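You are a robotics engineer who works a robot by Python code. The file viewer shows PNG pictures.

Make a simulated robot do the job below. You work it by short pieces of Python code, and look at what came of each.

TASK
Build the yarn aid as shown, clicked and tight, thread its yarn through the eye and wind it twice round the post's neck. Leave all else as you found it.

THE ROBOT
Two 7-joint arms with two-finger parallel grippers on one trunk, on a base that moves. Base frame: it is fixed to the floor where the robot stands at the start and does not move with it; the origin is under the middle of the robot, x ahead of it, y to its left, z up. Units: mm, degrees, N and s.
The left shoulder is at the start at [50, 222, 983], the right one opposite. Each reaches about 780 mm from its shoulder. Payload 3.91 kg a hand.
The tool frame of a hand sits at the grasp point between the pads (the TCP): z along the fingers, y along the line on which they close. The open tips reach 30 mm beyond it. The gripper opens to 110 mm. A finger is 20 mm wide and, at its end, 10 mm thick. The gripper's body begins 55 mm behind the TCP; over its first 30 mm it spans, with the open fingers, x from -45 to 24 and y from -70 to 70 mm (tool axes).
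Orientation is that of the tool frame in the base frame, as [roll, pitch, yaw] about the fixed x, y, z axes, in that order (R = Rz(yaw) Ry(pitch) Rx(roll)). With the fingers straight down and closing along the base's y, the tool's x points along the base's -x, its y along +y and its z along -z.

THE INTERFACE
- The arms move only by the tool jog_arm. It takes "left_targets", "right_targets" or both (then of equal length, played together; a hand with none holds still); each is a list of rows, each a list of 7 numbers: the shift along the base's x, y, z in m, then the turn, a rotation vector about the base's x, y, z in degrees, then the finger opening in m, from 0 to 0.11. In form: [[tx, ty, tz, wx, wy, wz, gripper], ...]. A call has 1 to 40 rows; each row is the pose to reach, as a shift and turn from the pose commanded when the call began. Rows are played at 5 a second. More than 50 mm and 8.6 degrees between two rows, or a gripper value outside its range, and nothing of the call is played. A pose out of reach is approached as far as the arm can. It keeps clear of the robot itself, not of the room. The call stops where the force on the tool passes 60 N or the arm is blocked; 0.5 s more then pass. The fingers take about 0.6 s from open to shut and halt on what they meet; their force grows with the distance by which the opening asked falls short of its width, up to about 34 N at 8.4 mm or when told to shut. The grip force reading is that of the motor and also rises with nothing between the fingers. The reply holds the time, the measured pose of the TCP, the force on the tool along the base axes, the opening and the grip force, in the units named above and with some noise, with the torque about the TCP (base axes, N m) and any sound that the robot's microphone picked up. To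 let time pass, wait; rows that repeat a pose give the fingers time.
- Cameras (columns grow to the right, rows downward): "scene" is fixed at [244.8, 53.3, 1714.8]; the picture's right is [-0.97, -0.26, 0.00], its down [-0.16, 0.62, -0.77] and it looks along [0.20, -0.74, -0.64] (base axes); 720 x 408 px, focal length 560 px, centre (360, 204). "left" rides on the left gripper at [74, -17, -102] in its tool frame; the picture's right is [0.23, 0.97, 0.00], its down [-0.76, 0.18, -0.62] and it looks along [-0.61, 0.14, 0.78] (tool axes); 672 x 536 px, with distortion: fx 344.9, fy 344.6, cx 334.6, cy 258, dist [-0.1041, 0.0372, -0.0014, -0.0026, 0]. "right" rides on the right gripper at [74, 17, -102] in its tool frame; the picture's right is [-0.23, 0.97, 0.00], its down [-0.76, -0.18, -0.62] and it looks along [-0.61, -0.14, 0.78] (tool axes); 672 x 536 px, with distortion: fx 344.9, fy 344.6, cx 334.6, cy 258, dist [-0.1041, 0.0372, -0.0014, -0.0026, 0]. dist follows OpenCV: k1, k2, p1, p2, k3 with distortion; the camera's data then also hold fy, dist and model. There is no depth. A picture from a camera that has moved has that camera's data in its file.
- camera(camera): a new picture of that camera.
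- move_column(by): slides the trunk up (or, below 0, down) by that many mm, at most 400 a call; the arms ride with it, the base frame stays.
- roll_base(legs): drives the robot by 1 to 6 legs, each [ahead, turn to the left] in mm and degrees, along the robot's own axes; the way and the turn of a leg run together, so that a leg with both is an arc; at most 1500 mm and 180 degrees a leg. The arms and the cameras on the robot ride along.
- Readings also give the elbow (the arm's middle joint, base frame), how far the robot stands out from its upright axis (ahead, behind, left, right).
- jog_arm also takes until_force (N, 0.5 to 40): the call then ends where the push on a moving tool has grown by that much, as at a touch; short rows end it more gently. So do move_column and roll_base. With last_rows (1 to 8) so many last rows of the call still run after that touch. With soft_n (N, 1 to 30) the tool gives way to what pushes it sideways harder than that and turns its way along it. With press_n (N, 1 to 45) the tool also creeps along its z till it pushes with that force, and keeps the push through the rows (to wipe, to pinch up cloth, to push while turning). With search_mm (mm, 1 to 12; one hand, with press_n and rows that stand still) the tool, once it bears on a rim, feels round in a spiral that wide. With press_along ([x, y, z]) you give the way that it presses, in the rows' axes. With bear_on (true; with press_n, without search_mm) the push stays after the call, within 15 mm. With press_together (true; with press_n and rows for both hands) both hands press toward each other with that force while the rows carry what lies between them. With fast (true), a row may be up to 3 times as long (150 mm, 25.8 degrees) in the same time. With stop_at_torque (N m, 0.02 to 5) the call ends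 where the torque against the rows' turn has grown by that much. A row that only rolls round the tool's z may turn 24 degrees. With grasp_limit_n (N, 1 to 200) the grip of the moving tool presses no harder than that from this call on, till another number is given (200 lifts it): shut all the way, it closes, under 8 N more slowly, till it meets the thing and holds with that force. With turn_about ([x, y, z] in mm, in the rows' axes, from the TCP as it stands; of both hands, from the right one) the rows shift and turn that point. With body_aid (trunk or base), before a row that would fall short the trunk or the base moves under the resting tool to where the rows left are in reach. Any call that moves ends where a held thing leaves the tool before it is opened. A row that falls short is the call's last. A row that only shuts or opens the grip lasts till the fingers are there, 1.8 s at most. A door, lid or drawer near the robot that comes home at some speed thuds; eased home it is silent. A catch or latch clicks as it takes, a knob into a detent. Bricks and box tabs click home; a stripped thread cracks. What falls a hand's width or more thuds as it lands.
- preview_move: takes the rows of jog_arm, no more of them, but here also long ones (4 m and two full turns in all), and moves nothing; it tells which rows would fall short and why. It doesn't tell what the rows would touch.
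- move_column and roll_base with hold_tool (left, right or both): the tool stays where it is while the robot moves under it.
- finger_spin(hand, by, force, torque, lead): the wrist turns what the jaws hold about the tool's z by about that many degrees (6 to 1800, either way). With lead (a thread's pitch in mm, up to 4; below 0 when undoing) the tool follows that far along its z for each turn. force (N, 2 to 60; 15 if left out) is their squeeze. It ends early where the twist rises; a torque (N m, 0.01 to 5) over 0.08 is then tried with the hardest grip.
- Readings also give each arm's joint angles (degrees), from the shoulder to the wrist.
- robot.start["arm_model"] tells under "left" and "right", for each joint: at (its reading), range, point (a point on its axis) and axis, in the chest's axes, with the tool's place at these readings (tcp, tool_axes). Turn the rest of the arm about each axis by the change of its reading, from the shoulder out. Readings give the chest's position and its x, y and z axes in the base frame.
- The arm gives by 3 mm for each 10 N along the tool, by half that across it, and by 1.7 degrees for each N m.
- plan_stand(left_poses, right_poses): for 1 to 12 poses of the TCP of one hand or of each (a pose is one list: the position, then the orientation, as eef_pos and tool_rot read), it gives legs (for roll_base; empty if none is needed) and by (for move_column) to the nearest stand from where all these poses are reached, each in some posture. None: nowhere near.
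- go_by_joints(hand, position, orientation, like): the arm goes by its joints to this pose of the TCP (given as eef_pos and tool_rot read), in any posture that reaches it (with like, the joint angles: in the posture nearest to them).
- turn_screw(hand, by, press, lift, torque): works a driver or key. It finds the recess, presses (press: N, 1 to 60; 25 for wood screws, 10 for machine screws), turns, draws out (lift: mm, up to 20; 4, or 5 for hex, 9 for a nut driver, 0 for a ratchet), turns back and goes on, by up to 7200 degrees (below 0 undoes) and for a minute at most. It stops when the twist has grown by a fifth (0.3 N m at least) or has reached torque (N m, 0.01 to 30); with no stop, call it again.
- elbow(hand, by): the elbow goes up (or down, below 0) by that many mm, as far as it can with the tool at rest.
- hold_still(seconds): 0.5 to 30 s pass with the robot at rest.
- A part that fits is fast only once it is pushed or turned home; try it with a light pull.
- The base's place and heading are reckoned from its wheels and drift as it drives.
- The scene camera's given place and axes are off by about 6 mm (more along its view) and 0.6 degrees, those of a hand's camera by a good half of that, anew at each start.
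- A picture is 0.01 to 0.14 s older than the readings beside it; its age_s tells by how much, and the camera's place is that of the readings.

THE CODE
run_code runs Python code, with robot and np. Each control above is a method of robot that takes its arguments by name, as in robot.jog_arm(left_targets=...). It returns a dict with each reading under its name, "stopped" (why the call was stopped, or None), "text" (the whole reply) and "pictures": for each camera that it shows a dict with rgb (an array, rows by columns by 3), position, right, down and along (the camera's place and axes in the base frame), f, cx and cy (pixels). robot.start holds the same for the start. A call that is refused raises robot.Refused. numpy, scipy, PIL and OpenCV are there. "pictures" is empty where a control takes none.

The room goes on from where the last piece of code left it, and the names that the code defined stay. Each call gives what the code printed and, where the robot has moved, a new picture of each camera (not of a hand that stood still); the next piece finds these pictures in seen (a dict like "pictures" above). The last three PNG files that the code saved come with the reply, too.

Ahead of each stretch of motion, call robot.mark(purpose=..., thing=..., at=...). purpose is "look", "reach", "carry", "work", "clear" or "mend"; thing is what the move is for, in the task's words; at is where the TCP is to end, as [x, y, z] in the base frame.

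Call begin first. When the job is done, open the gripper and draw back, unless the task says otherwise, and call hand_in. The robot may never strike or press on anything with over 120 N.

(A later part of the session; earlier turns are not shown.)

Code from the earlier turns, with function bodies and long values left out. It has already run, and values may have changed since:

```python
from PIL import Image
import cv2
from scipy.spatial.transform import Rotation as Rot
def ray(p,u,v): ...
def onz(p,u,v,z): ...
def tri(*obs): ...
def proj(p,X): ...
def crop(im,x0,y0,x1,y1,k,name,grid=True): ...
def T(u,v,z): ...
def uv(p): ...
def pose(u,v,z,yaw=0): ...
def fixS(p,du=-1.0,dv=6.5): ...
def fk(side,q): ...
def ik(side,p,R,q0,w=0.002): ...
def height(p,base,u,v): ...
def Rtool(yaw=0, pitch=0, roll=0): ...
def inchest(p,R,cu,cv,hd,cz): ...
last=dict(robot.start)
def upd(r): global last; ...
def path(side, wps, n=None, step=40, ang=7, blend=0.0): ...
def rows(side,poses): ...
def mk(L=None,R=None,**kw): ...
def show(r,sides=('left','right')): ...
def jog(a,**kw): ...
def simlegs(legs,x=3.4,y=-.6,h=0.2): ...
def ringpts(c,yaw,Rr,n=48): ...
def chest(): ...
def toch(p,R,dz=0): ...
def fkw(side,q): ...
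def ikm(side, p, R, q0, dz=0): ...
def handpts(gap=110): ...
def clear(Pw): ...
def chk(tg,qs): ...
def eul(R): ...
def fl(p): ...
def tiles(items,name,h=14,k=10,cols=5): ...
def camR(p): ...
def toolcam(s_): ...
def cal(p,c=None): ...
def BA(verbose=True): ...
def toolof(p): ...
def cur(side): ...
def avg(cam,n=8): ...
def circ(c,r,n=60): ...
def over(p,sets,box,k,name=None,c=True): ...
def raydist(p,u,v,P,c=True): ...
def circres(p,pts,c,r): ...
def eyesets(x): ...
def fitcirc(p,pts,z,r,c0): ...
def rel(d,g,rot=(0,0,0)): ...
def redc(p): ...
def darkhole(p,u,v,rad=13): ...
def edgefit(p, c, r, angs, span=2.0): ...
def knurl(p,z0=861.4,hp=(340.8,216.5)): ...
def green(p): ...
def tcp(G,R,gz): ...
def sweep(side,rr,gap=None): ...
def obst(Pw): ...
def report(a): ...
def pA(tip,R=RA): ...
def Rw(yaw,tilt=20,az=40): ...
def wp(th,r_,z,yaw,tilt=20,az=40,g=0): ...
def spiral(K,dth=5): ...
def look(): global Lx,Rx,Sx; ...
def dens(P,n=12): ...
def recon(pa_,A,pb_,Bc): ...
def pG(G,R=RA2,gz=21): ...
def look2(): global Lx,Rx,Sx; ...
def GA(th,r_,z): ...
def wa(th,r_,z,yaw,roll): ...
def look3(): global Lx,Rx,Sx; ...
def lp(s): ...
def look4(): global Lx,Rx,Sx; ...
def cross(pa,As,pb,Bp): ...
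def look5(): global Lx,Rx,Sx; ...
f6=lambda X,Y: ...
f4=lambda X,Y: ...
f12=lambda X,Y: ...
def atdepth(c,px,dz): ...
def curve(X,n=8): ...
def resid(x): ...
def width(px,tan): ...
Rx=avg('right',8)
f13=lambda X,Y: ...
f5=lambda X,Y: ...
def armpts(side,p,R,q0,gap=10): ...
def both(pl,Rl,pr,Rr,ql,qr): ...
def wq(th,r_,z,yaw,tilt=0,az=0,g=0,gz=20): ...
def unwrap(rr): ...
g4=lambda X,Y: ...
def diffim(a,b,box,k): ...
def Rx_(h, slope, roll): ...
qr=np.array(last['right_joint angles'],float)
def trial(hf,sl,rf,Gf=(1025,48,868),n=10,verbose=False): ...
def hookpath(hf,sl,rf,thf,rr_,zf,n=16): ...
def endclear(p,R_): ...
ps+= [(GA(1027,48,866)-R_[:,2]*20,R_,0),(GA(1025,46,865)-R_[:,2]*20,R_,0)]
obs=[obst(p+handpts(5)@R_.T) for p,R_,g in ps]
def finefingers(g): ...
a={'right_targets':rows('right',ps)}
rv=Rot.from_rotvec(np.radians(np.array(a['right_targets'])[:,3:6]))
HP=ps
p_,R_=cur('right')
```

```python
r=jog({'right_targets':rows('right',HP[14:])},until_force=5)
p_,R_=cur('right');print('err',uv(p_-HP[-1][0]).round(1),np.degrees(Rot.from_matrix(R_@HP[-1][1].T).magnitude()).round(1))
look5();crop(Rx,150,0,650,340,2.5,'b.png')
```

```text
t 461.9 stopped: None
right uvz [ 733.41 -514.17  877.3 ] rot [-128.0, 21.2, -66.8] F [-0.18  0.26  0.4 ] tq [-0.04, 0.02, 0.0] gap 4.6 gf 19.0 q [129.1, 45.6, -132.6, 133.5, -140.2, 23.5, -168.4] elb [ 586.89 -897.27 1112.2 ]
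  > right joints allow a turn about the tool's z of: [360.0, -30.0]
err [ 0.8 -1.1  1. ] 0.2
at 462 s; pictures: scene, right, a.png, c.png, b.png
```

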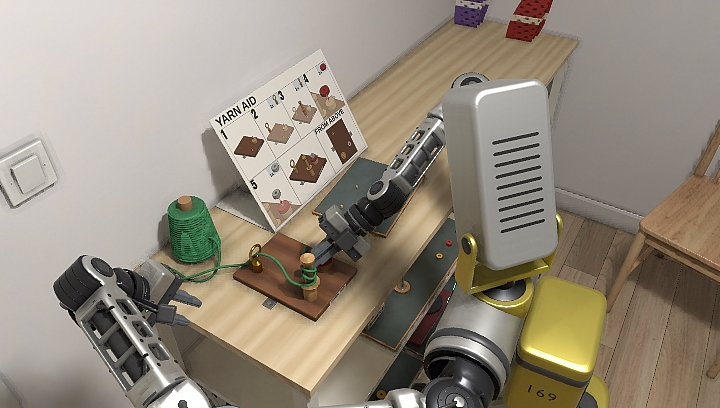

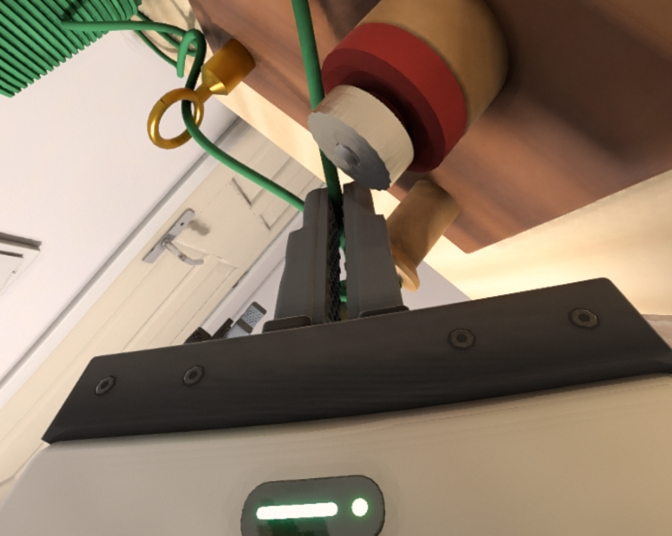

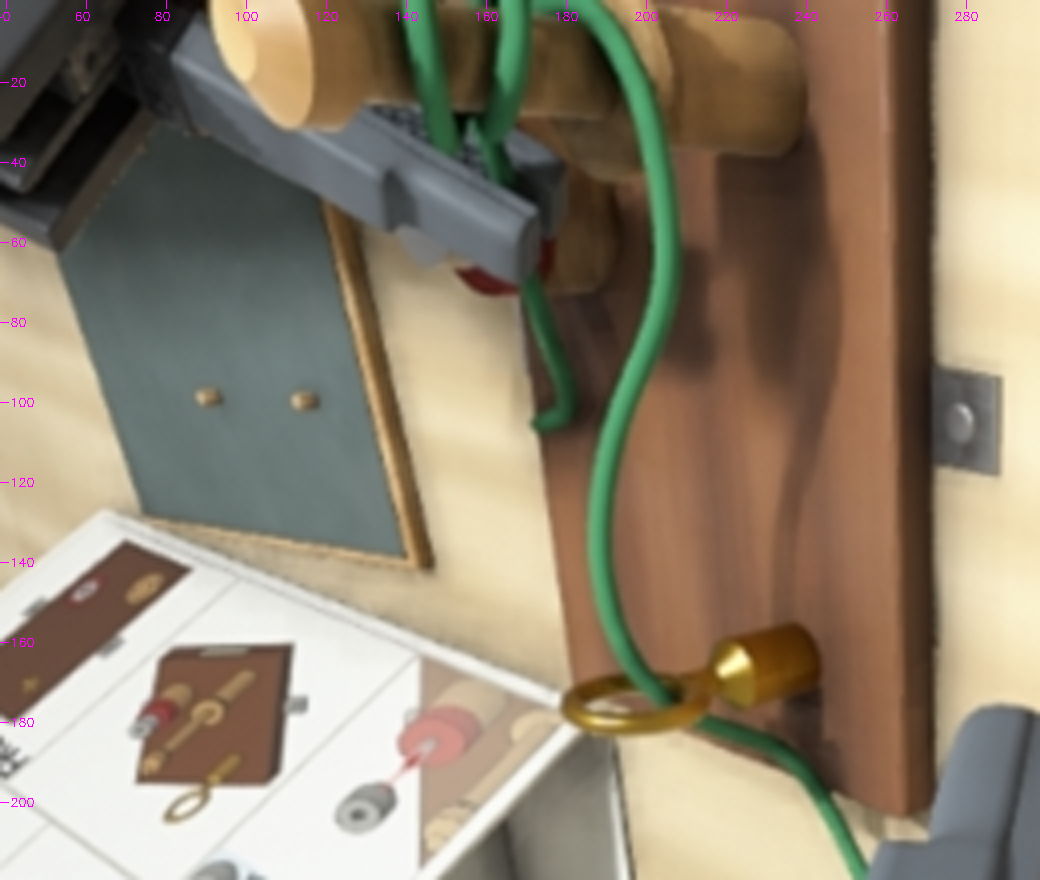

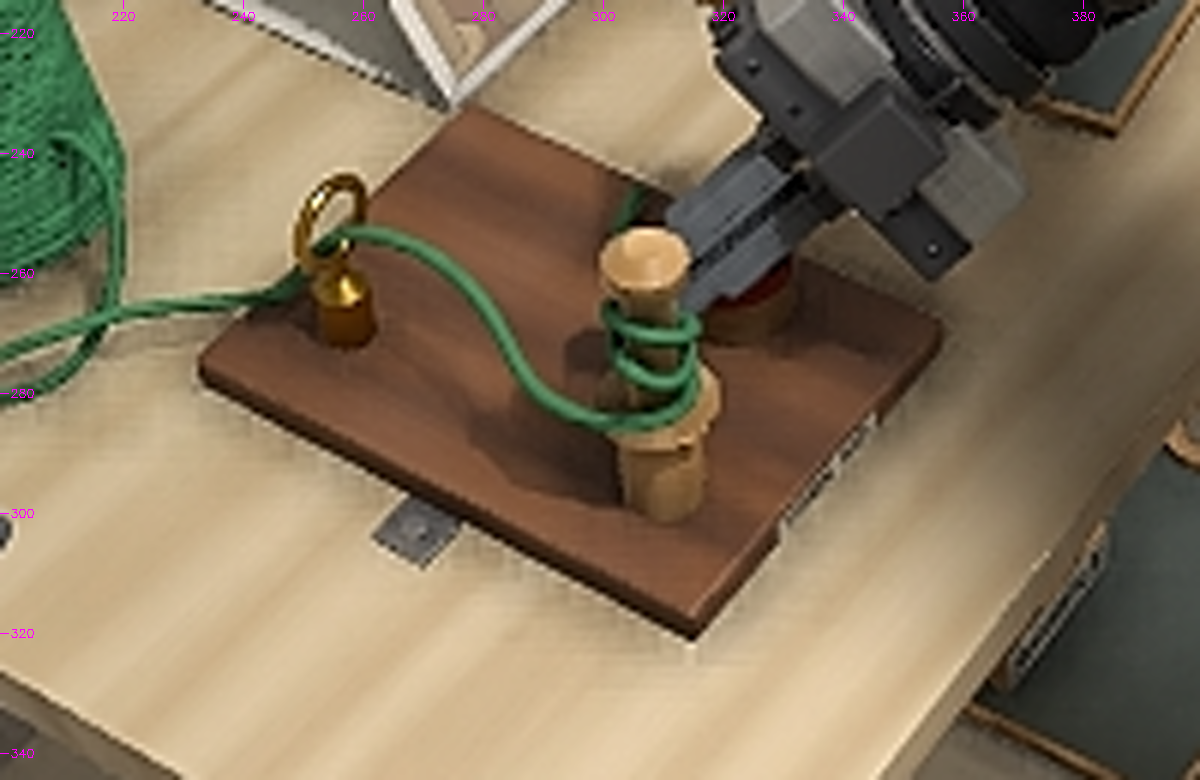

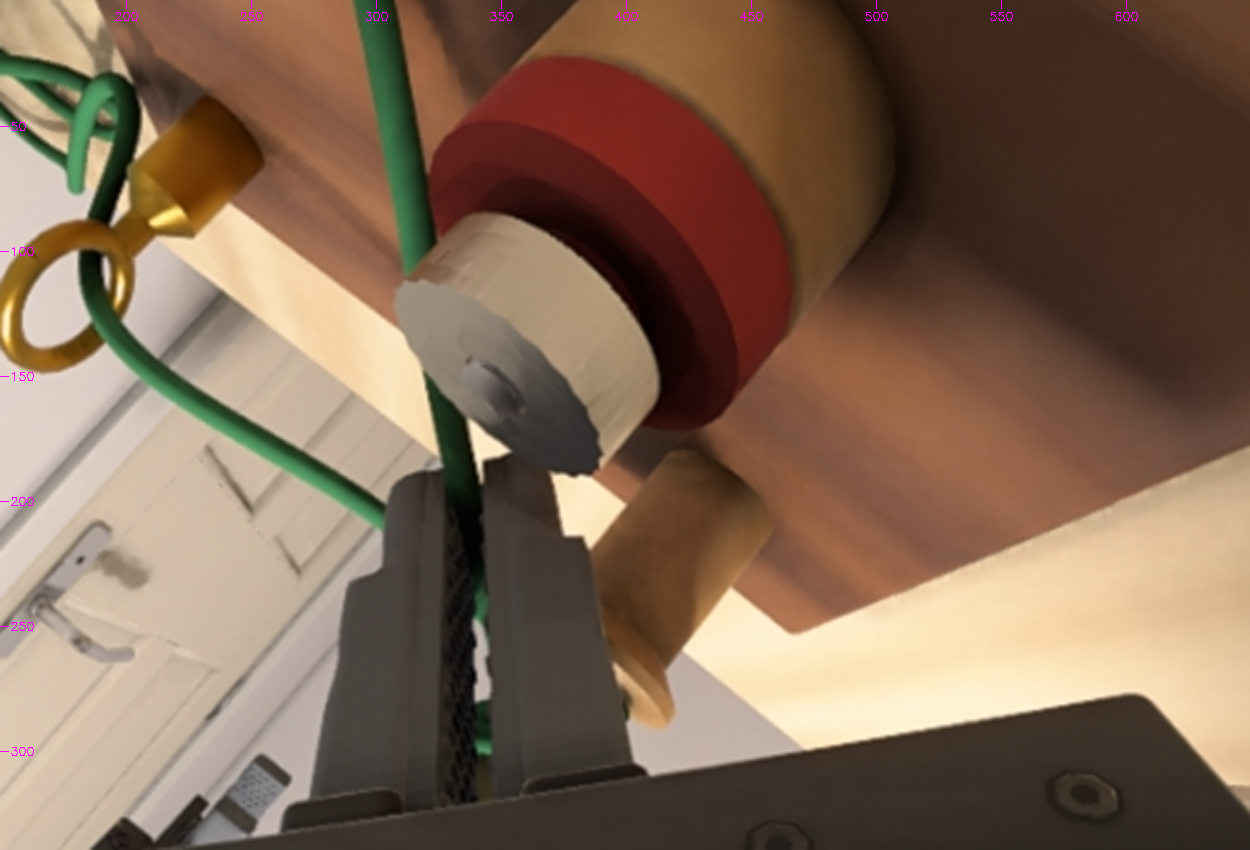

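```python
R_=Rx_(310,21,52)
ps=[(T(*g_)-R_[:,2]*20,R_,0) for g_ in[(739,-501,860),(734,-502,858),(729,-503,857)]]
for p,R__,g in ps: print(obst(p+handpts(5)@R_.T),obst(p+finefingers(14)@R_.T))
print(robot.preview_move(right_targets=rows('right',ps))['text'])
for d_ in(8,16,26,40):
    p=ps[-1][0]+T(-.766*d_,-.643*d_,d_*.25);print(d_,obst(p+handpts(14)@R_.T),obst(p+finefingers(14)@R_.T)['nut'],ikm('right',p,R_,np.array(last['right_joint angles'],float)))
```

```text
{'post': 9, 'nut': 12, 'eye': 94, 'spool': 215, 'card': 168, 'z': 840} {'post': 9, 'nut': 12, 'eye': 92, 'spool': 213, 'card': 178, 'z': 838}
{'post': 8, 'nut': 13, 'eye': 99, 'spool': 220, 'card': 172, 'z': 838} {'post': 8, 'nut': 13, 'eye': 97, 'spool': 218, 'card': 181, 'z': 836}
{'post': 8, 'nut': 15, 'eye': 104, 'spool': 225, 'card': 175, 'z': 837} {'post': 8, 'nut': 15, 'eye': 102, 'spool': 223, 'card': 184, 'z': 835}
every row is in reach
8 {'post': 11, 'nut': 16, 'eye': 109, 'spool': 229, 'card': 182, 'z': 836} 16 (array([ 131.14,   46.67, -135.75,  137.86, -146.95,   24.85, -162.22]), np.float64(0.004425210180852315), np.float64(6.136086200861456))
16 {'post': 15, 'nut': 17, 'eye': 116, 'spool': 236, 'card': 188, 'z': 838} 16 (array([ 132.67,   47.94, -136.78,  139.42, -146.56,   24.91, -162.73]), np.float64(0.004757731857092913), np.float64(4.578333267768926))
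26 {'post': 22, 'nut': 18, 'eye': 126, 'spool': 244, 'card': 196, 'z': 840} 17 (array([ 134.79,   49.52, -138.28,  141.34, -146.01,   24.88, -163.41]), np.float64(0.005276146370447637), np.float64(2.664223972941244))
40 {'post': 33, 'nut': 19, 'eye': 139, 'spool': 257, 'card': 204, 'z': 844} 19 (array([ 138.27,   51.64, -140.88,  143.95, -145.15,   24.63, -164.4 ]), np.float64(0.006261212198392988), np.float64(0.04867728197939414))
at 462 s; pictures: scene
```

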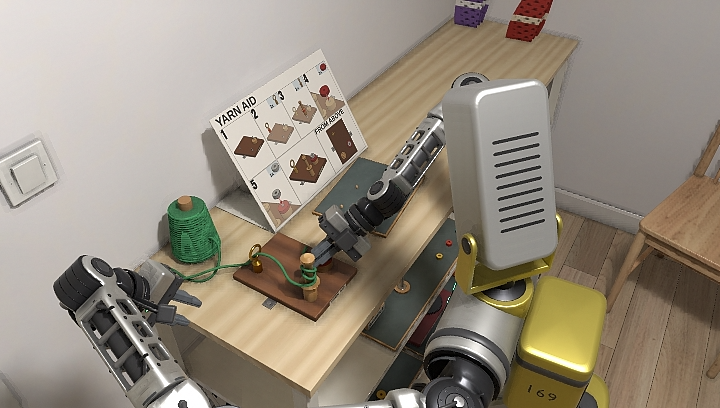

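```python
robot.mark(purpose='carry',thing='yarn',at=[float(x) for x in ps[-1][0]])
r=jog({'right_targets':rows('right',ps)},until_force=4)
look5();crop(Rx,150,0,650,340,2.5,'b.png')
```

```text
t 463.1 stopped: None
right uvz [ 718.09 -515.66  870.4 ] rot [-128.0, 21.2, -66.8] F [ 0.83 -1.    0.4 ] tq [-0.06, 0.02, 0.0] gap 4.6 gf 19.1 q [126.5, 47.3, -130.9, 136.7, -143.5, 26.8, -166.9] elb [ 587.96 -900.81 1096.4 ]
  > right joints allow a turn about the tool's z of: [360.0, -30.0]
at 463 s; pictures: scene, right, a.png, c.png, b.png
```

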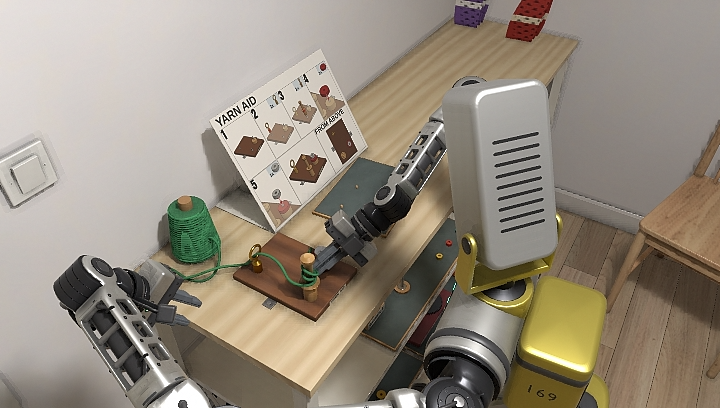

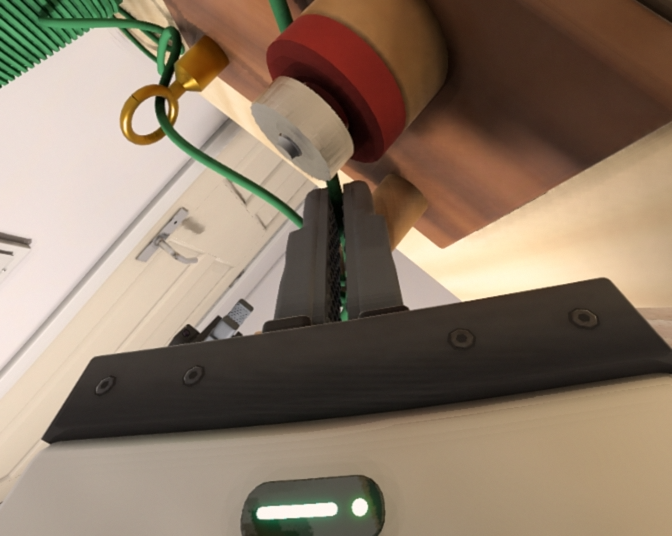

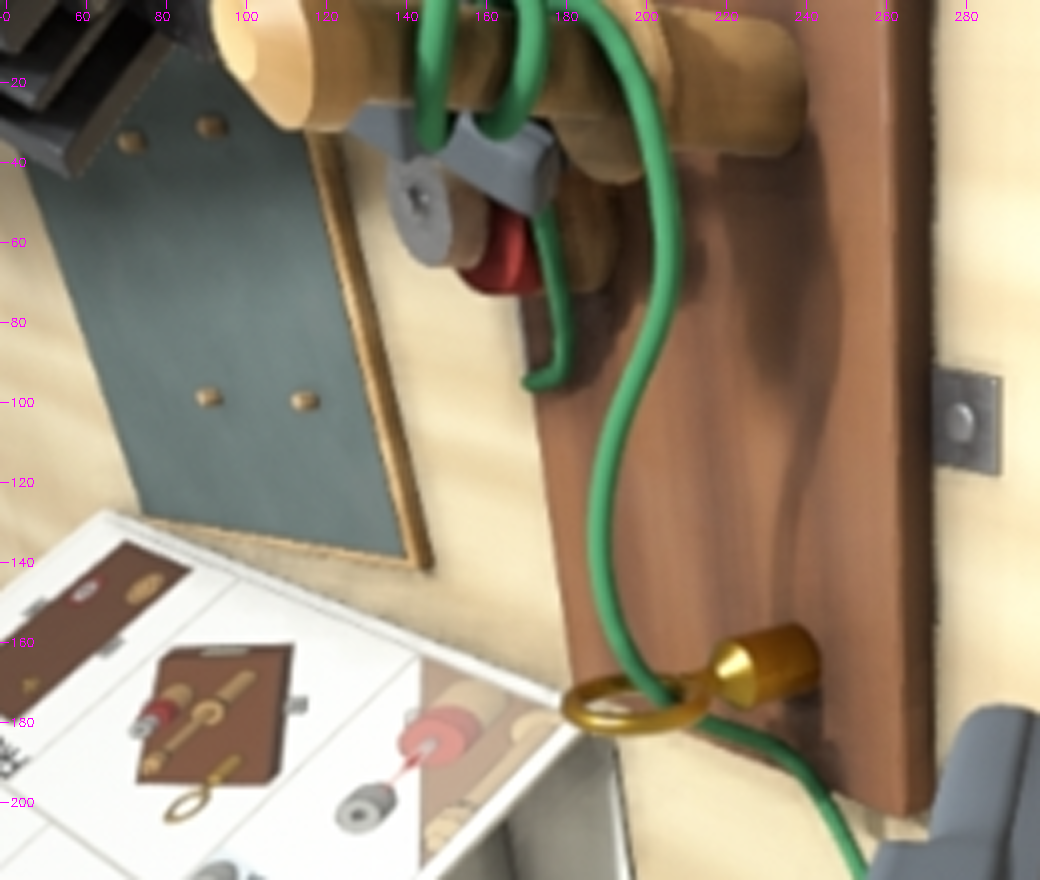

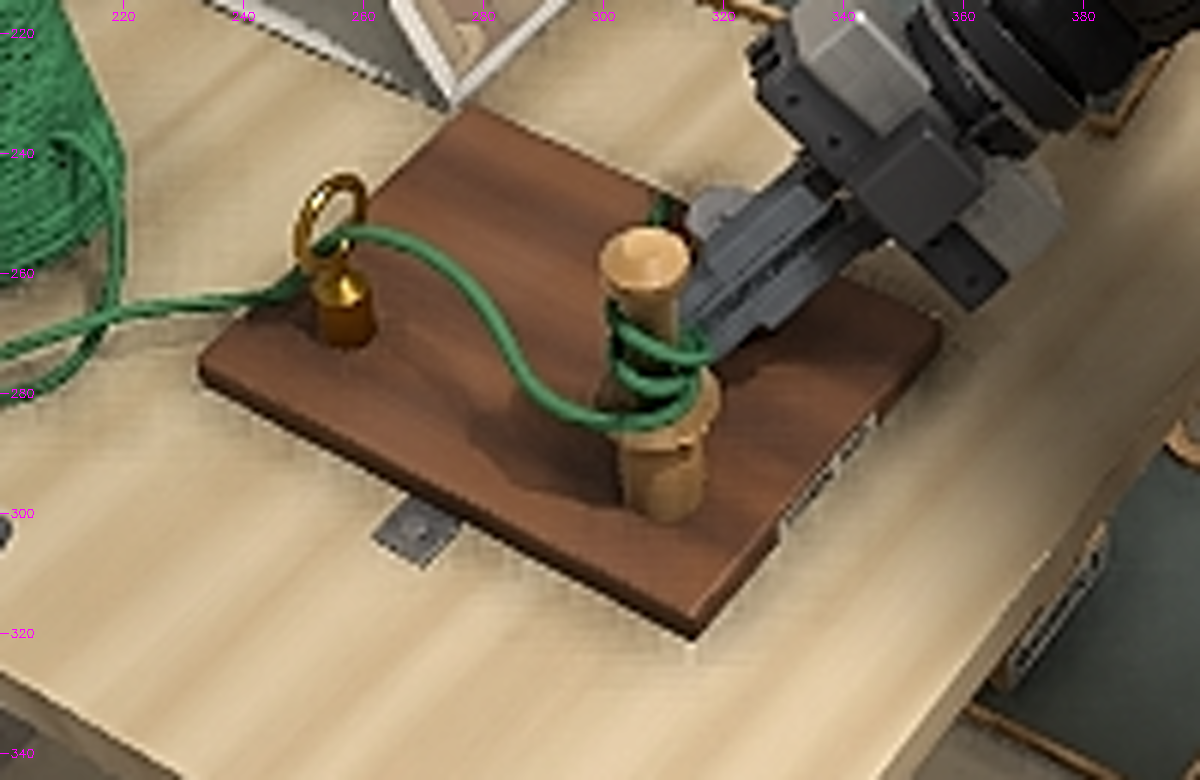

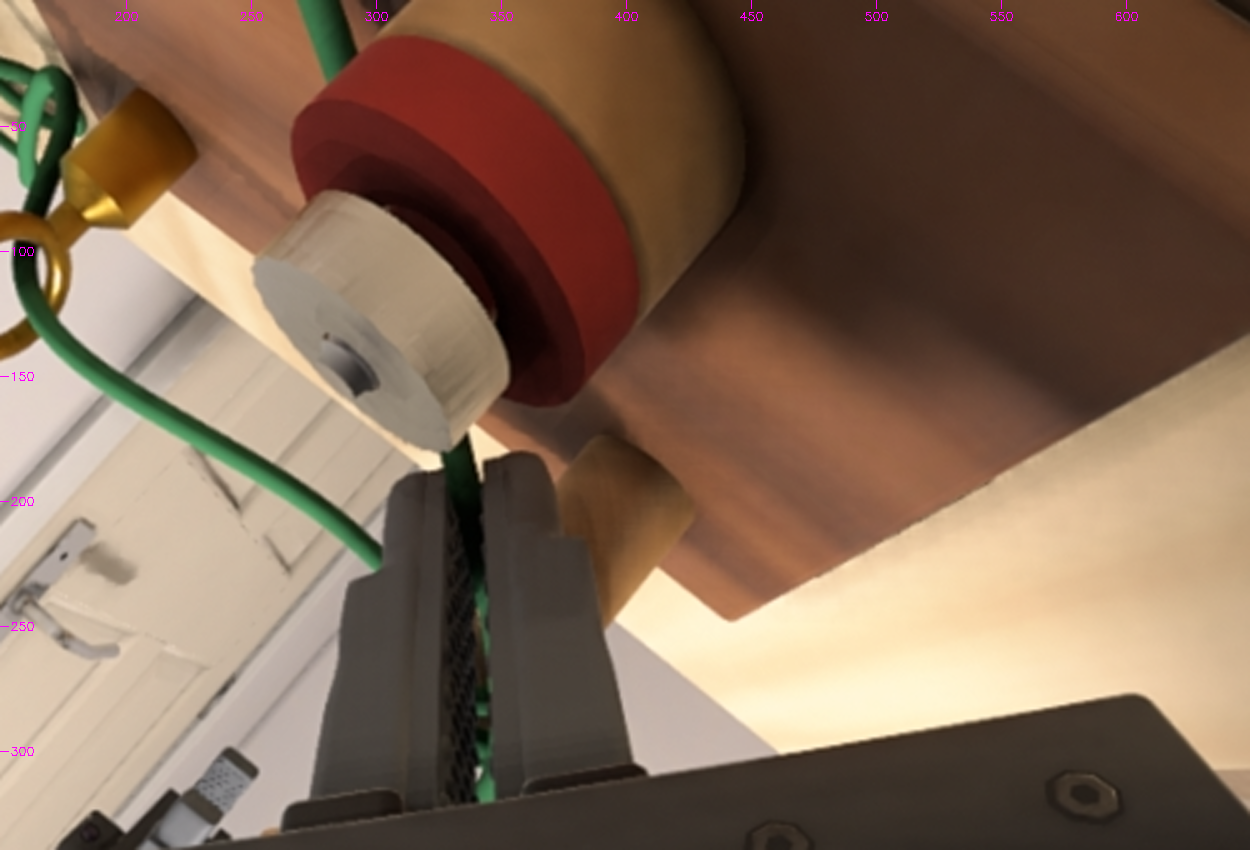

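```python
robot.mark(purpose='clear',thing='yarn',at=[float(x) for x in cur('right')[0]+T(-35,-30,30)])
r=jog({'right_targets':[rel((0,0,0),7),rel((0,0,0),10),rel((0,0,0),13),rel((0,0,0),13)]})
look5();crop(Rx,150,0,650,340,2.5,'b.png')
```

```text
t 464.1 stopped: None
right uvz [ 718.16 -515.53  870.5 ] rot [-127.9, 20.8, -66.8] F [ 0.08  0.76 -0.2 ] tq [0.02, 0.0, -0.02] gap 12.7 gf 0.0 q [126.7, 47.0, -131.0, 136.7, -143.3, 27.1, -167.0] elb [ 587.45 -900.86 1101.2 ]
  > right joints allow a turn about the tool's z of: [360.0, -30.0]
at 464 s; pictures: scene, right, a.png, c.png, b.png
```

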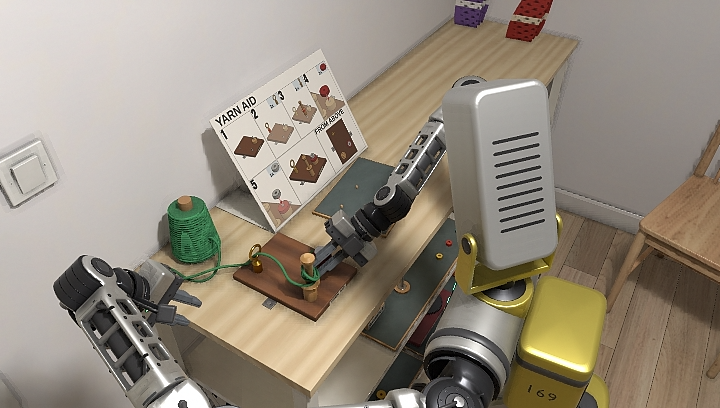

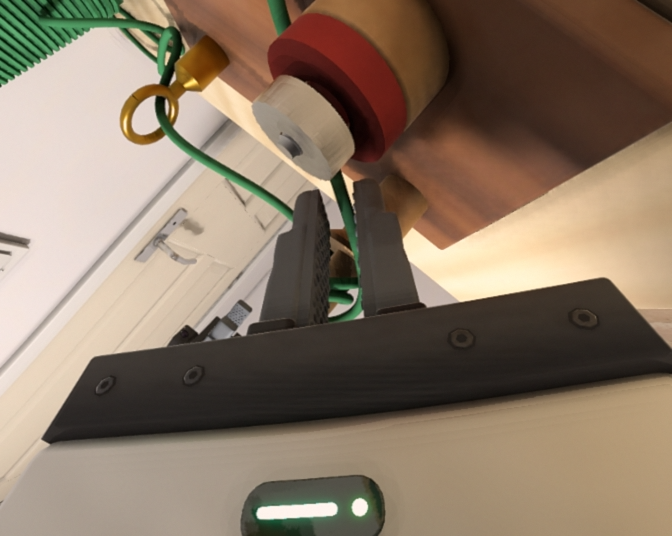

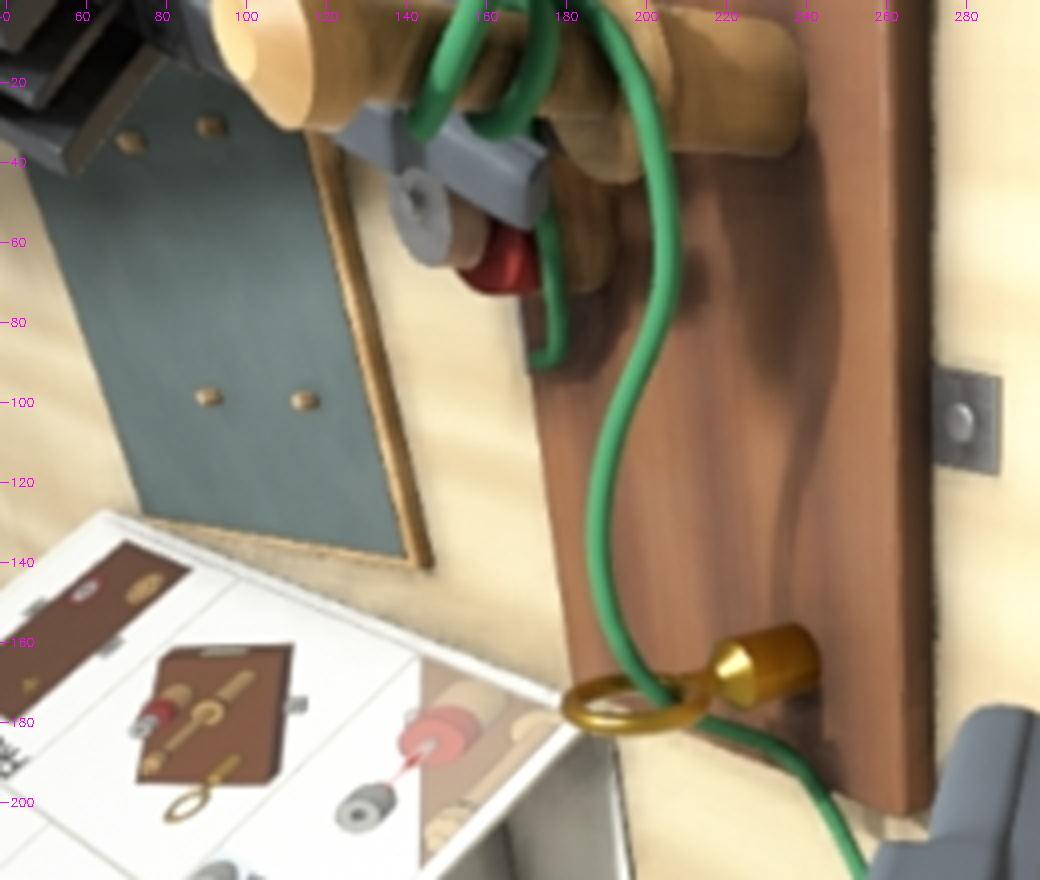

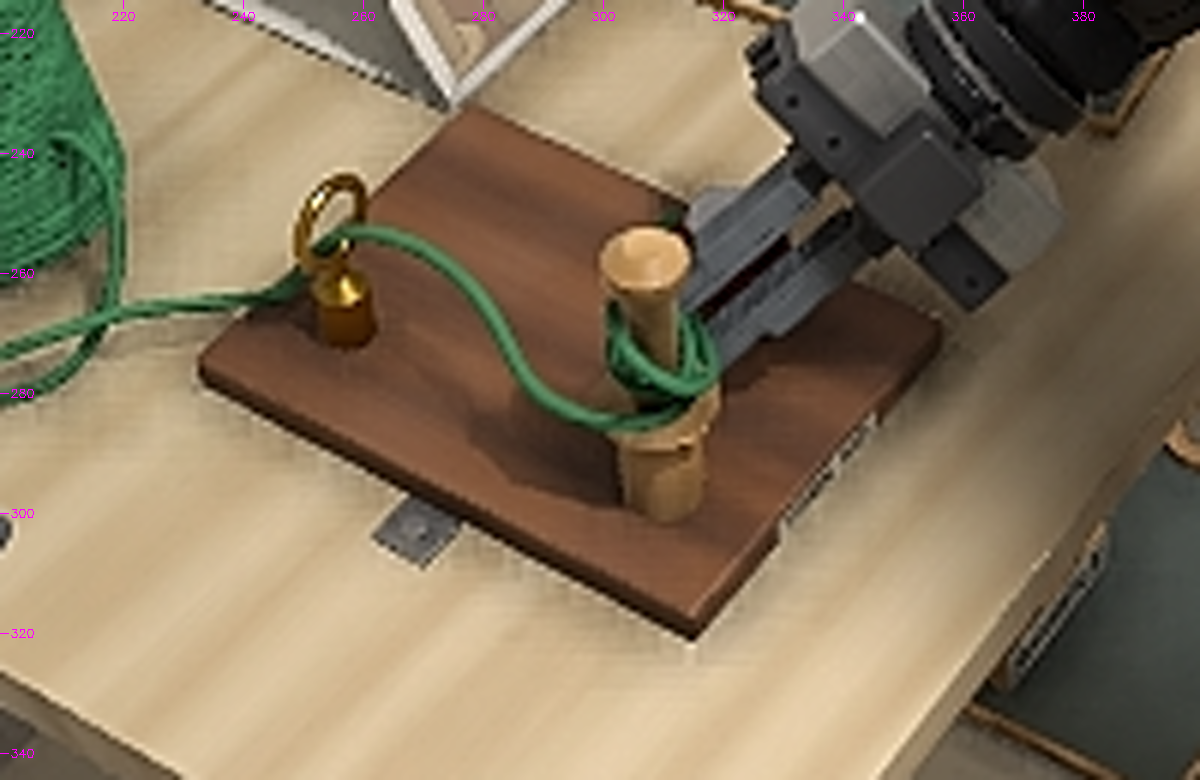

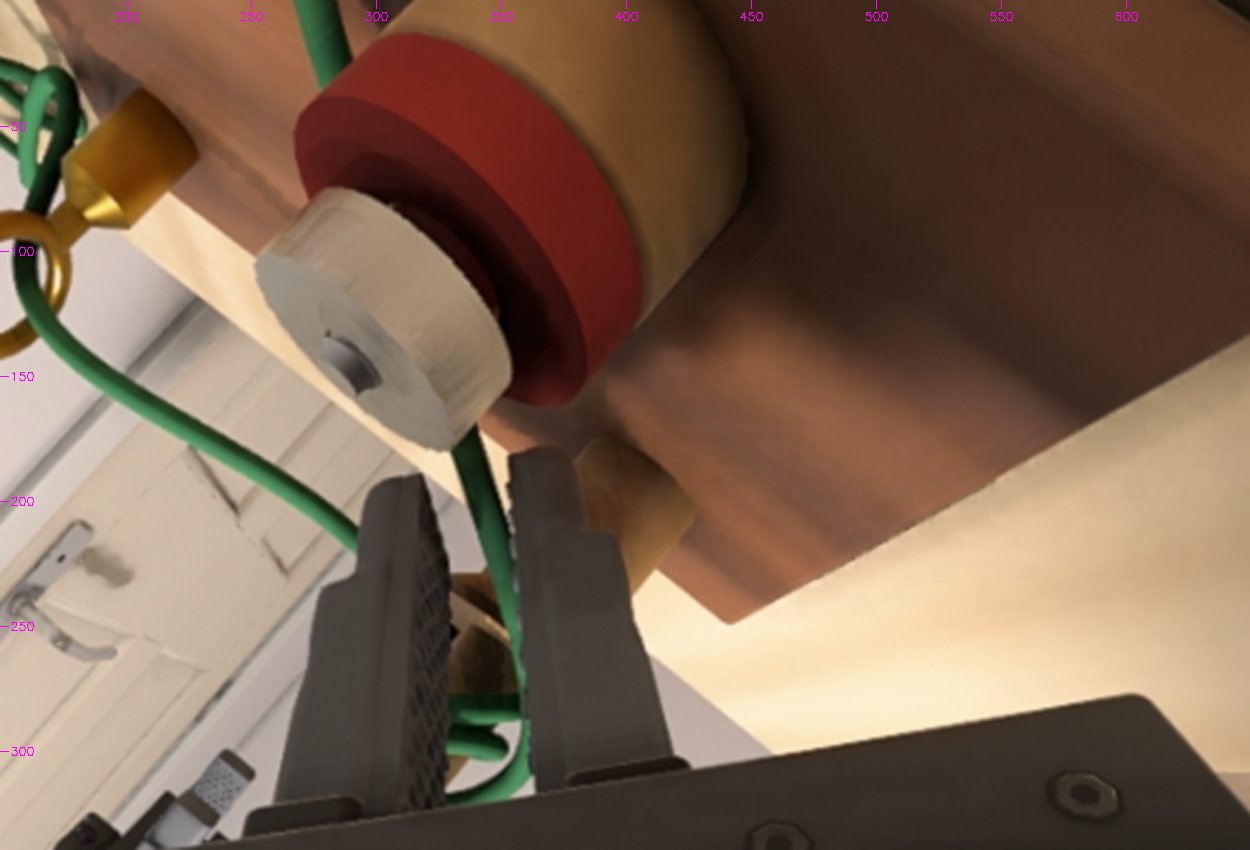

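```python
rr=[rel((-.766*d_,-.643*d_,z_),g) for d_,z_,g in[(3,-1,14),(7,-1,16),(11,-1,17),(16,0,18),(21,2,18),(27,5,18)]]
a={'right_targets':rr};report(a)
r=jog(a,until_force=4)
look5();crop(Rx,150,0,650,340,2.5,'b.png')
```

```text
right {'post': 7, 'nut': 17, 'eye': 104, 'spool': 225, 'card': 178, 'z': 832}
hands [261, 263, 266, 269, 271, 275]
t 465.8 stopped: None
right uvz [ 698.19 -531.38  875.1 ] rot [-127.9, 20.8, -66.8] F [ 0.25 -0.13  1.  ] tq [-0.03, -0.03, -0.03] gap 17.7 gf 0.0 q [130.5, 51.7, -133.3, 142.0, -142.2, 28.1, -168.8] elb [ 566.31 -917.69 1100.  ]
  > right joints allow a turn about the tool's z of: [360.0, -30.0]
at 466 s; pictures: scene, right, a.png, c.png, b.png
```

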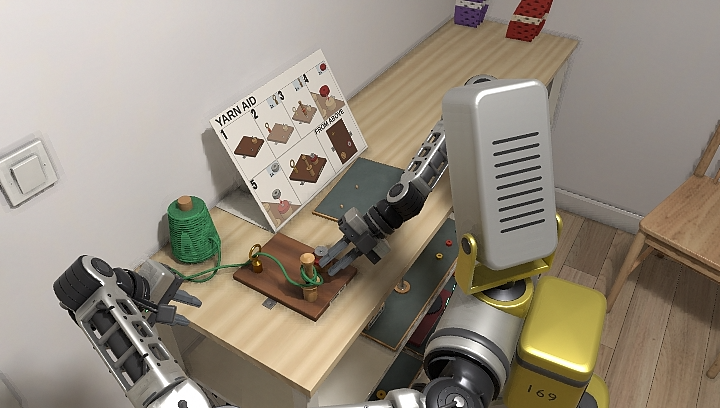

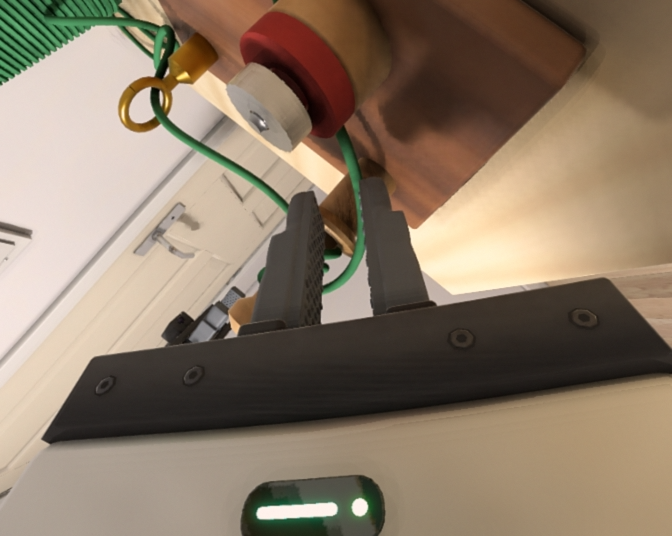

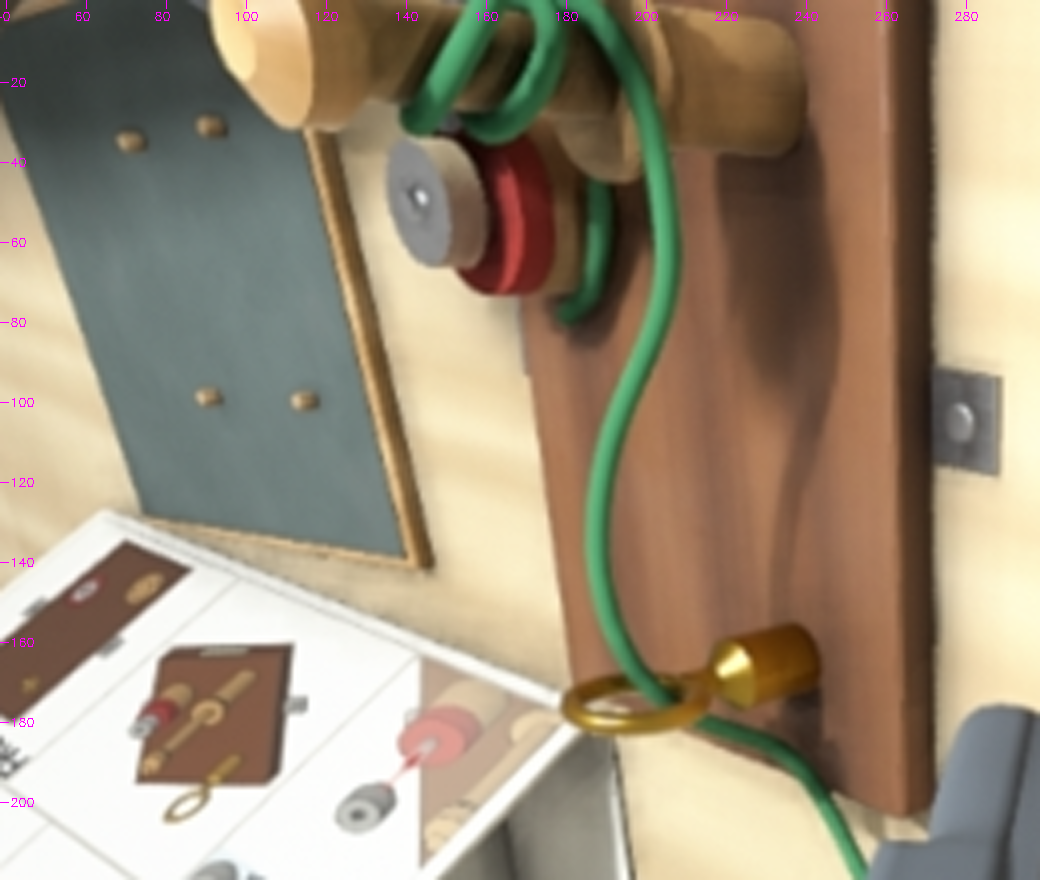

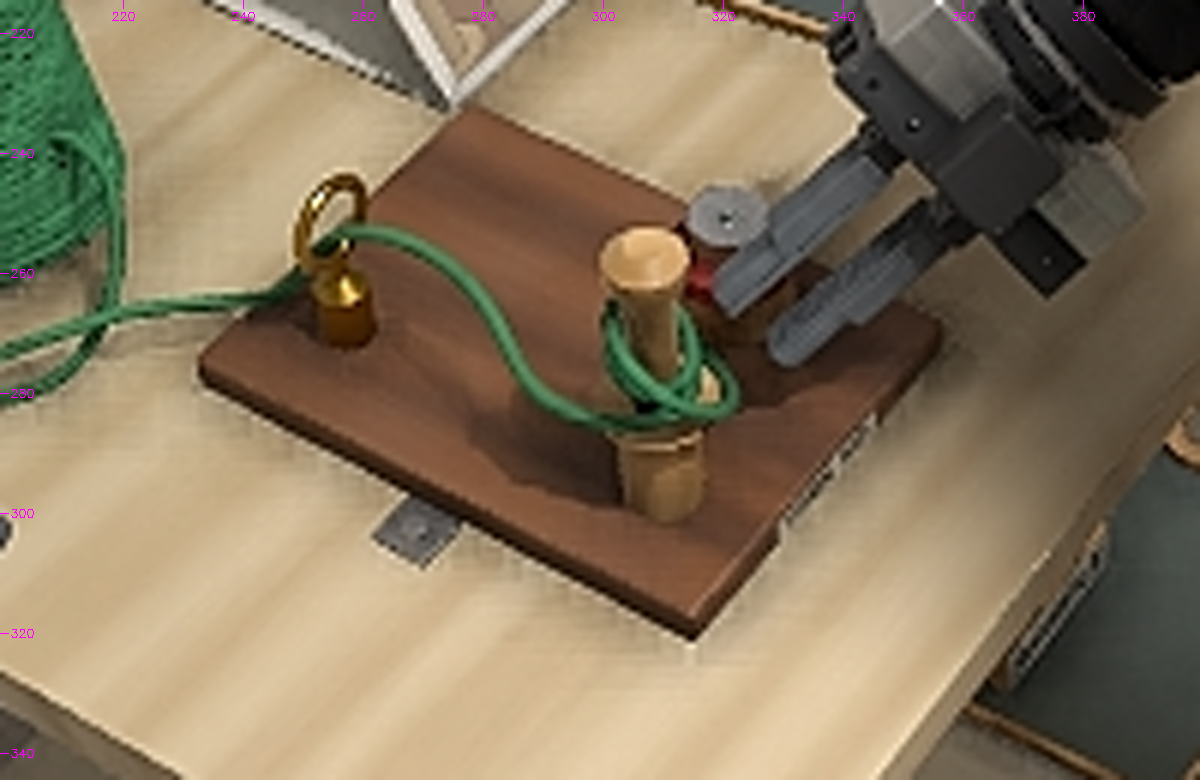

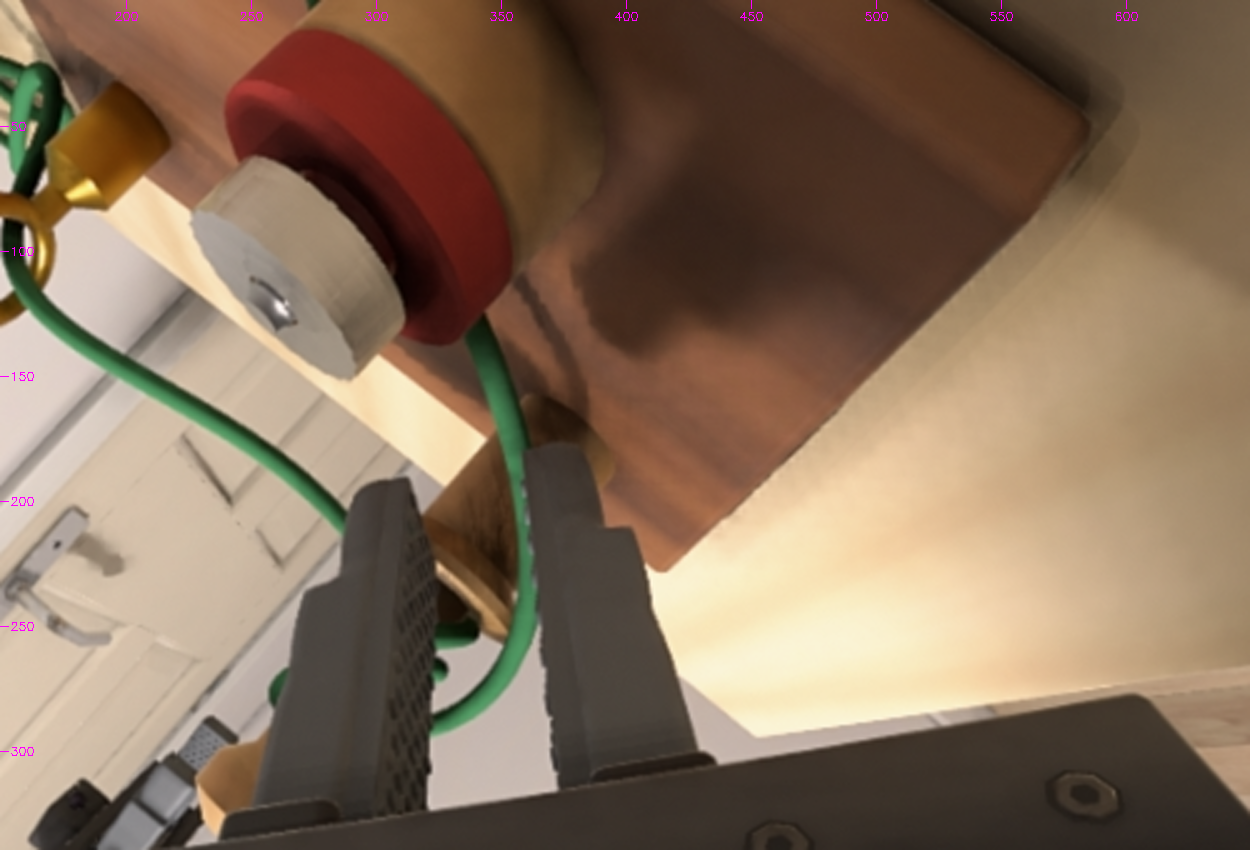

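```python
Sa=avg('scene',8);La_=avg('left',8);Ra_=avg('right',6)
r=upd(robot.hold_still(seconds=20))
Sb=avg('scene',8);Lb_=avg('left',8);Rb_=avg('right',6)
A_=cv2.resize(La_['rgb'][0:100,120:230],None,fx=6,fy=6,interpolation=cv2.INTER_CUBIC);B_=cv2.resize(Lb_['rgb'][0:100,120:230],None,fx=6,fy=6,interpolation=cv2.INTER_CUBIC)
Image.fromarray(np.hstack([A_,B_])).save('a.png')
Image.fromarray(diffim(Ra_,Rb_,(220,0,420,320),4)).save('b.png');crop(Sb,270,235,350,305,13,'c.png')
```

```text
at 486 s; pictures: scene, a.png, b.png, c.png
```

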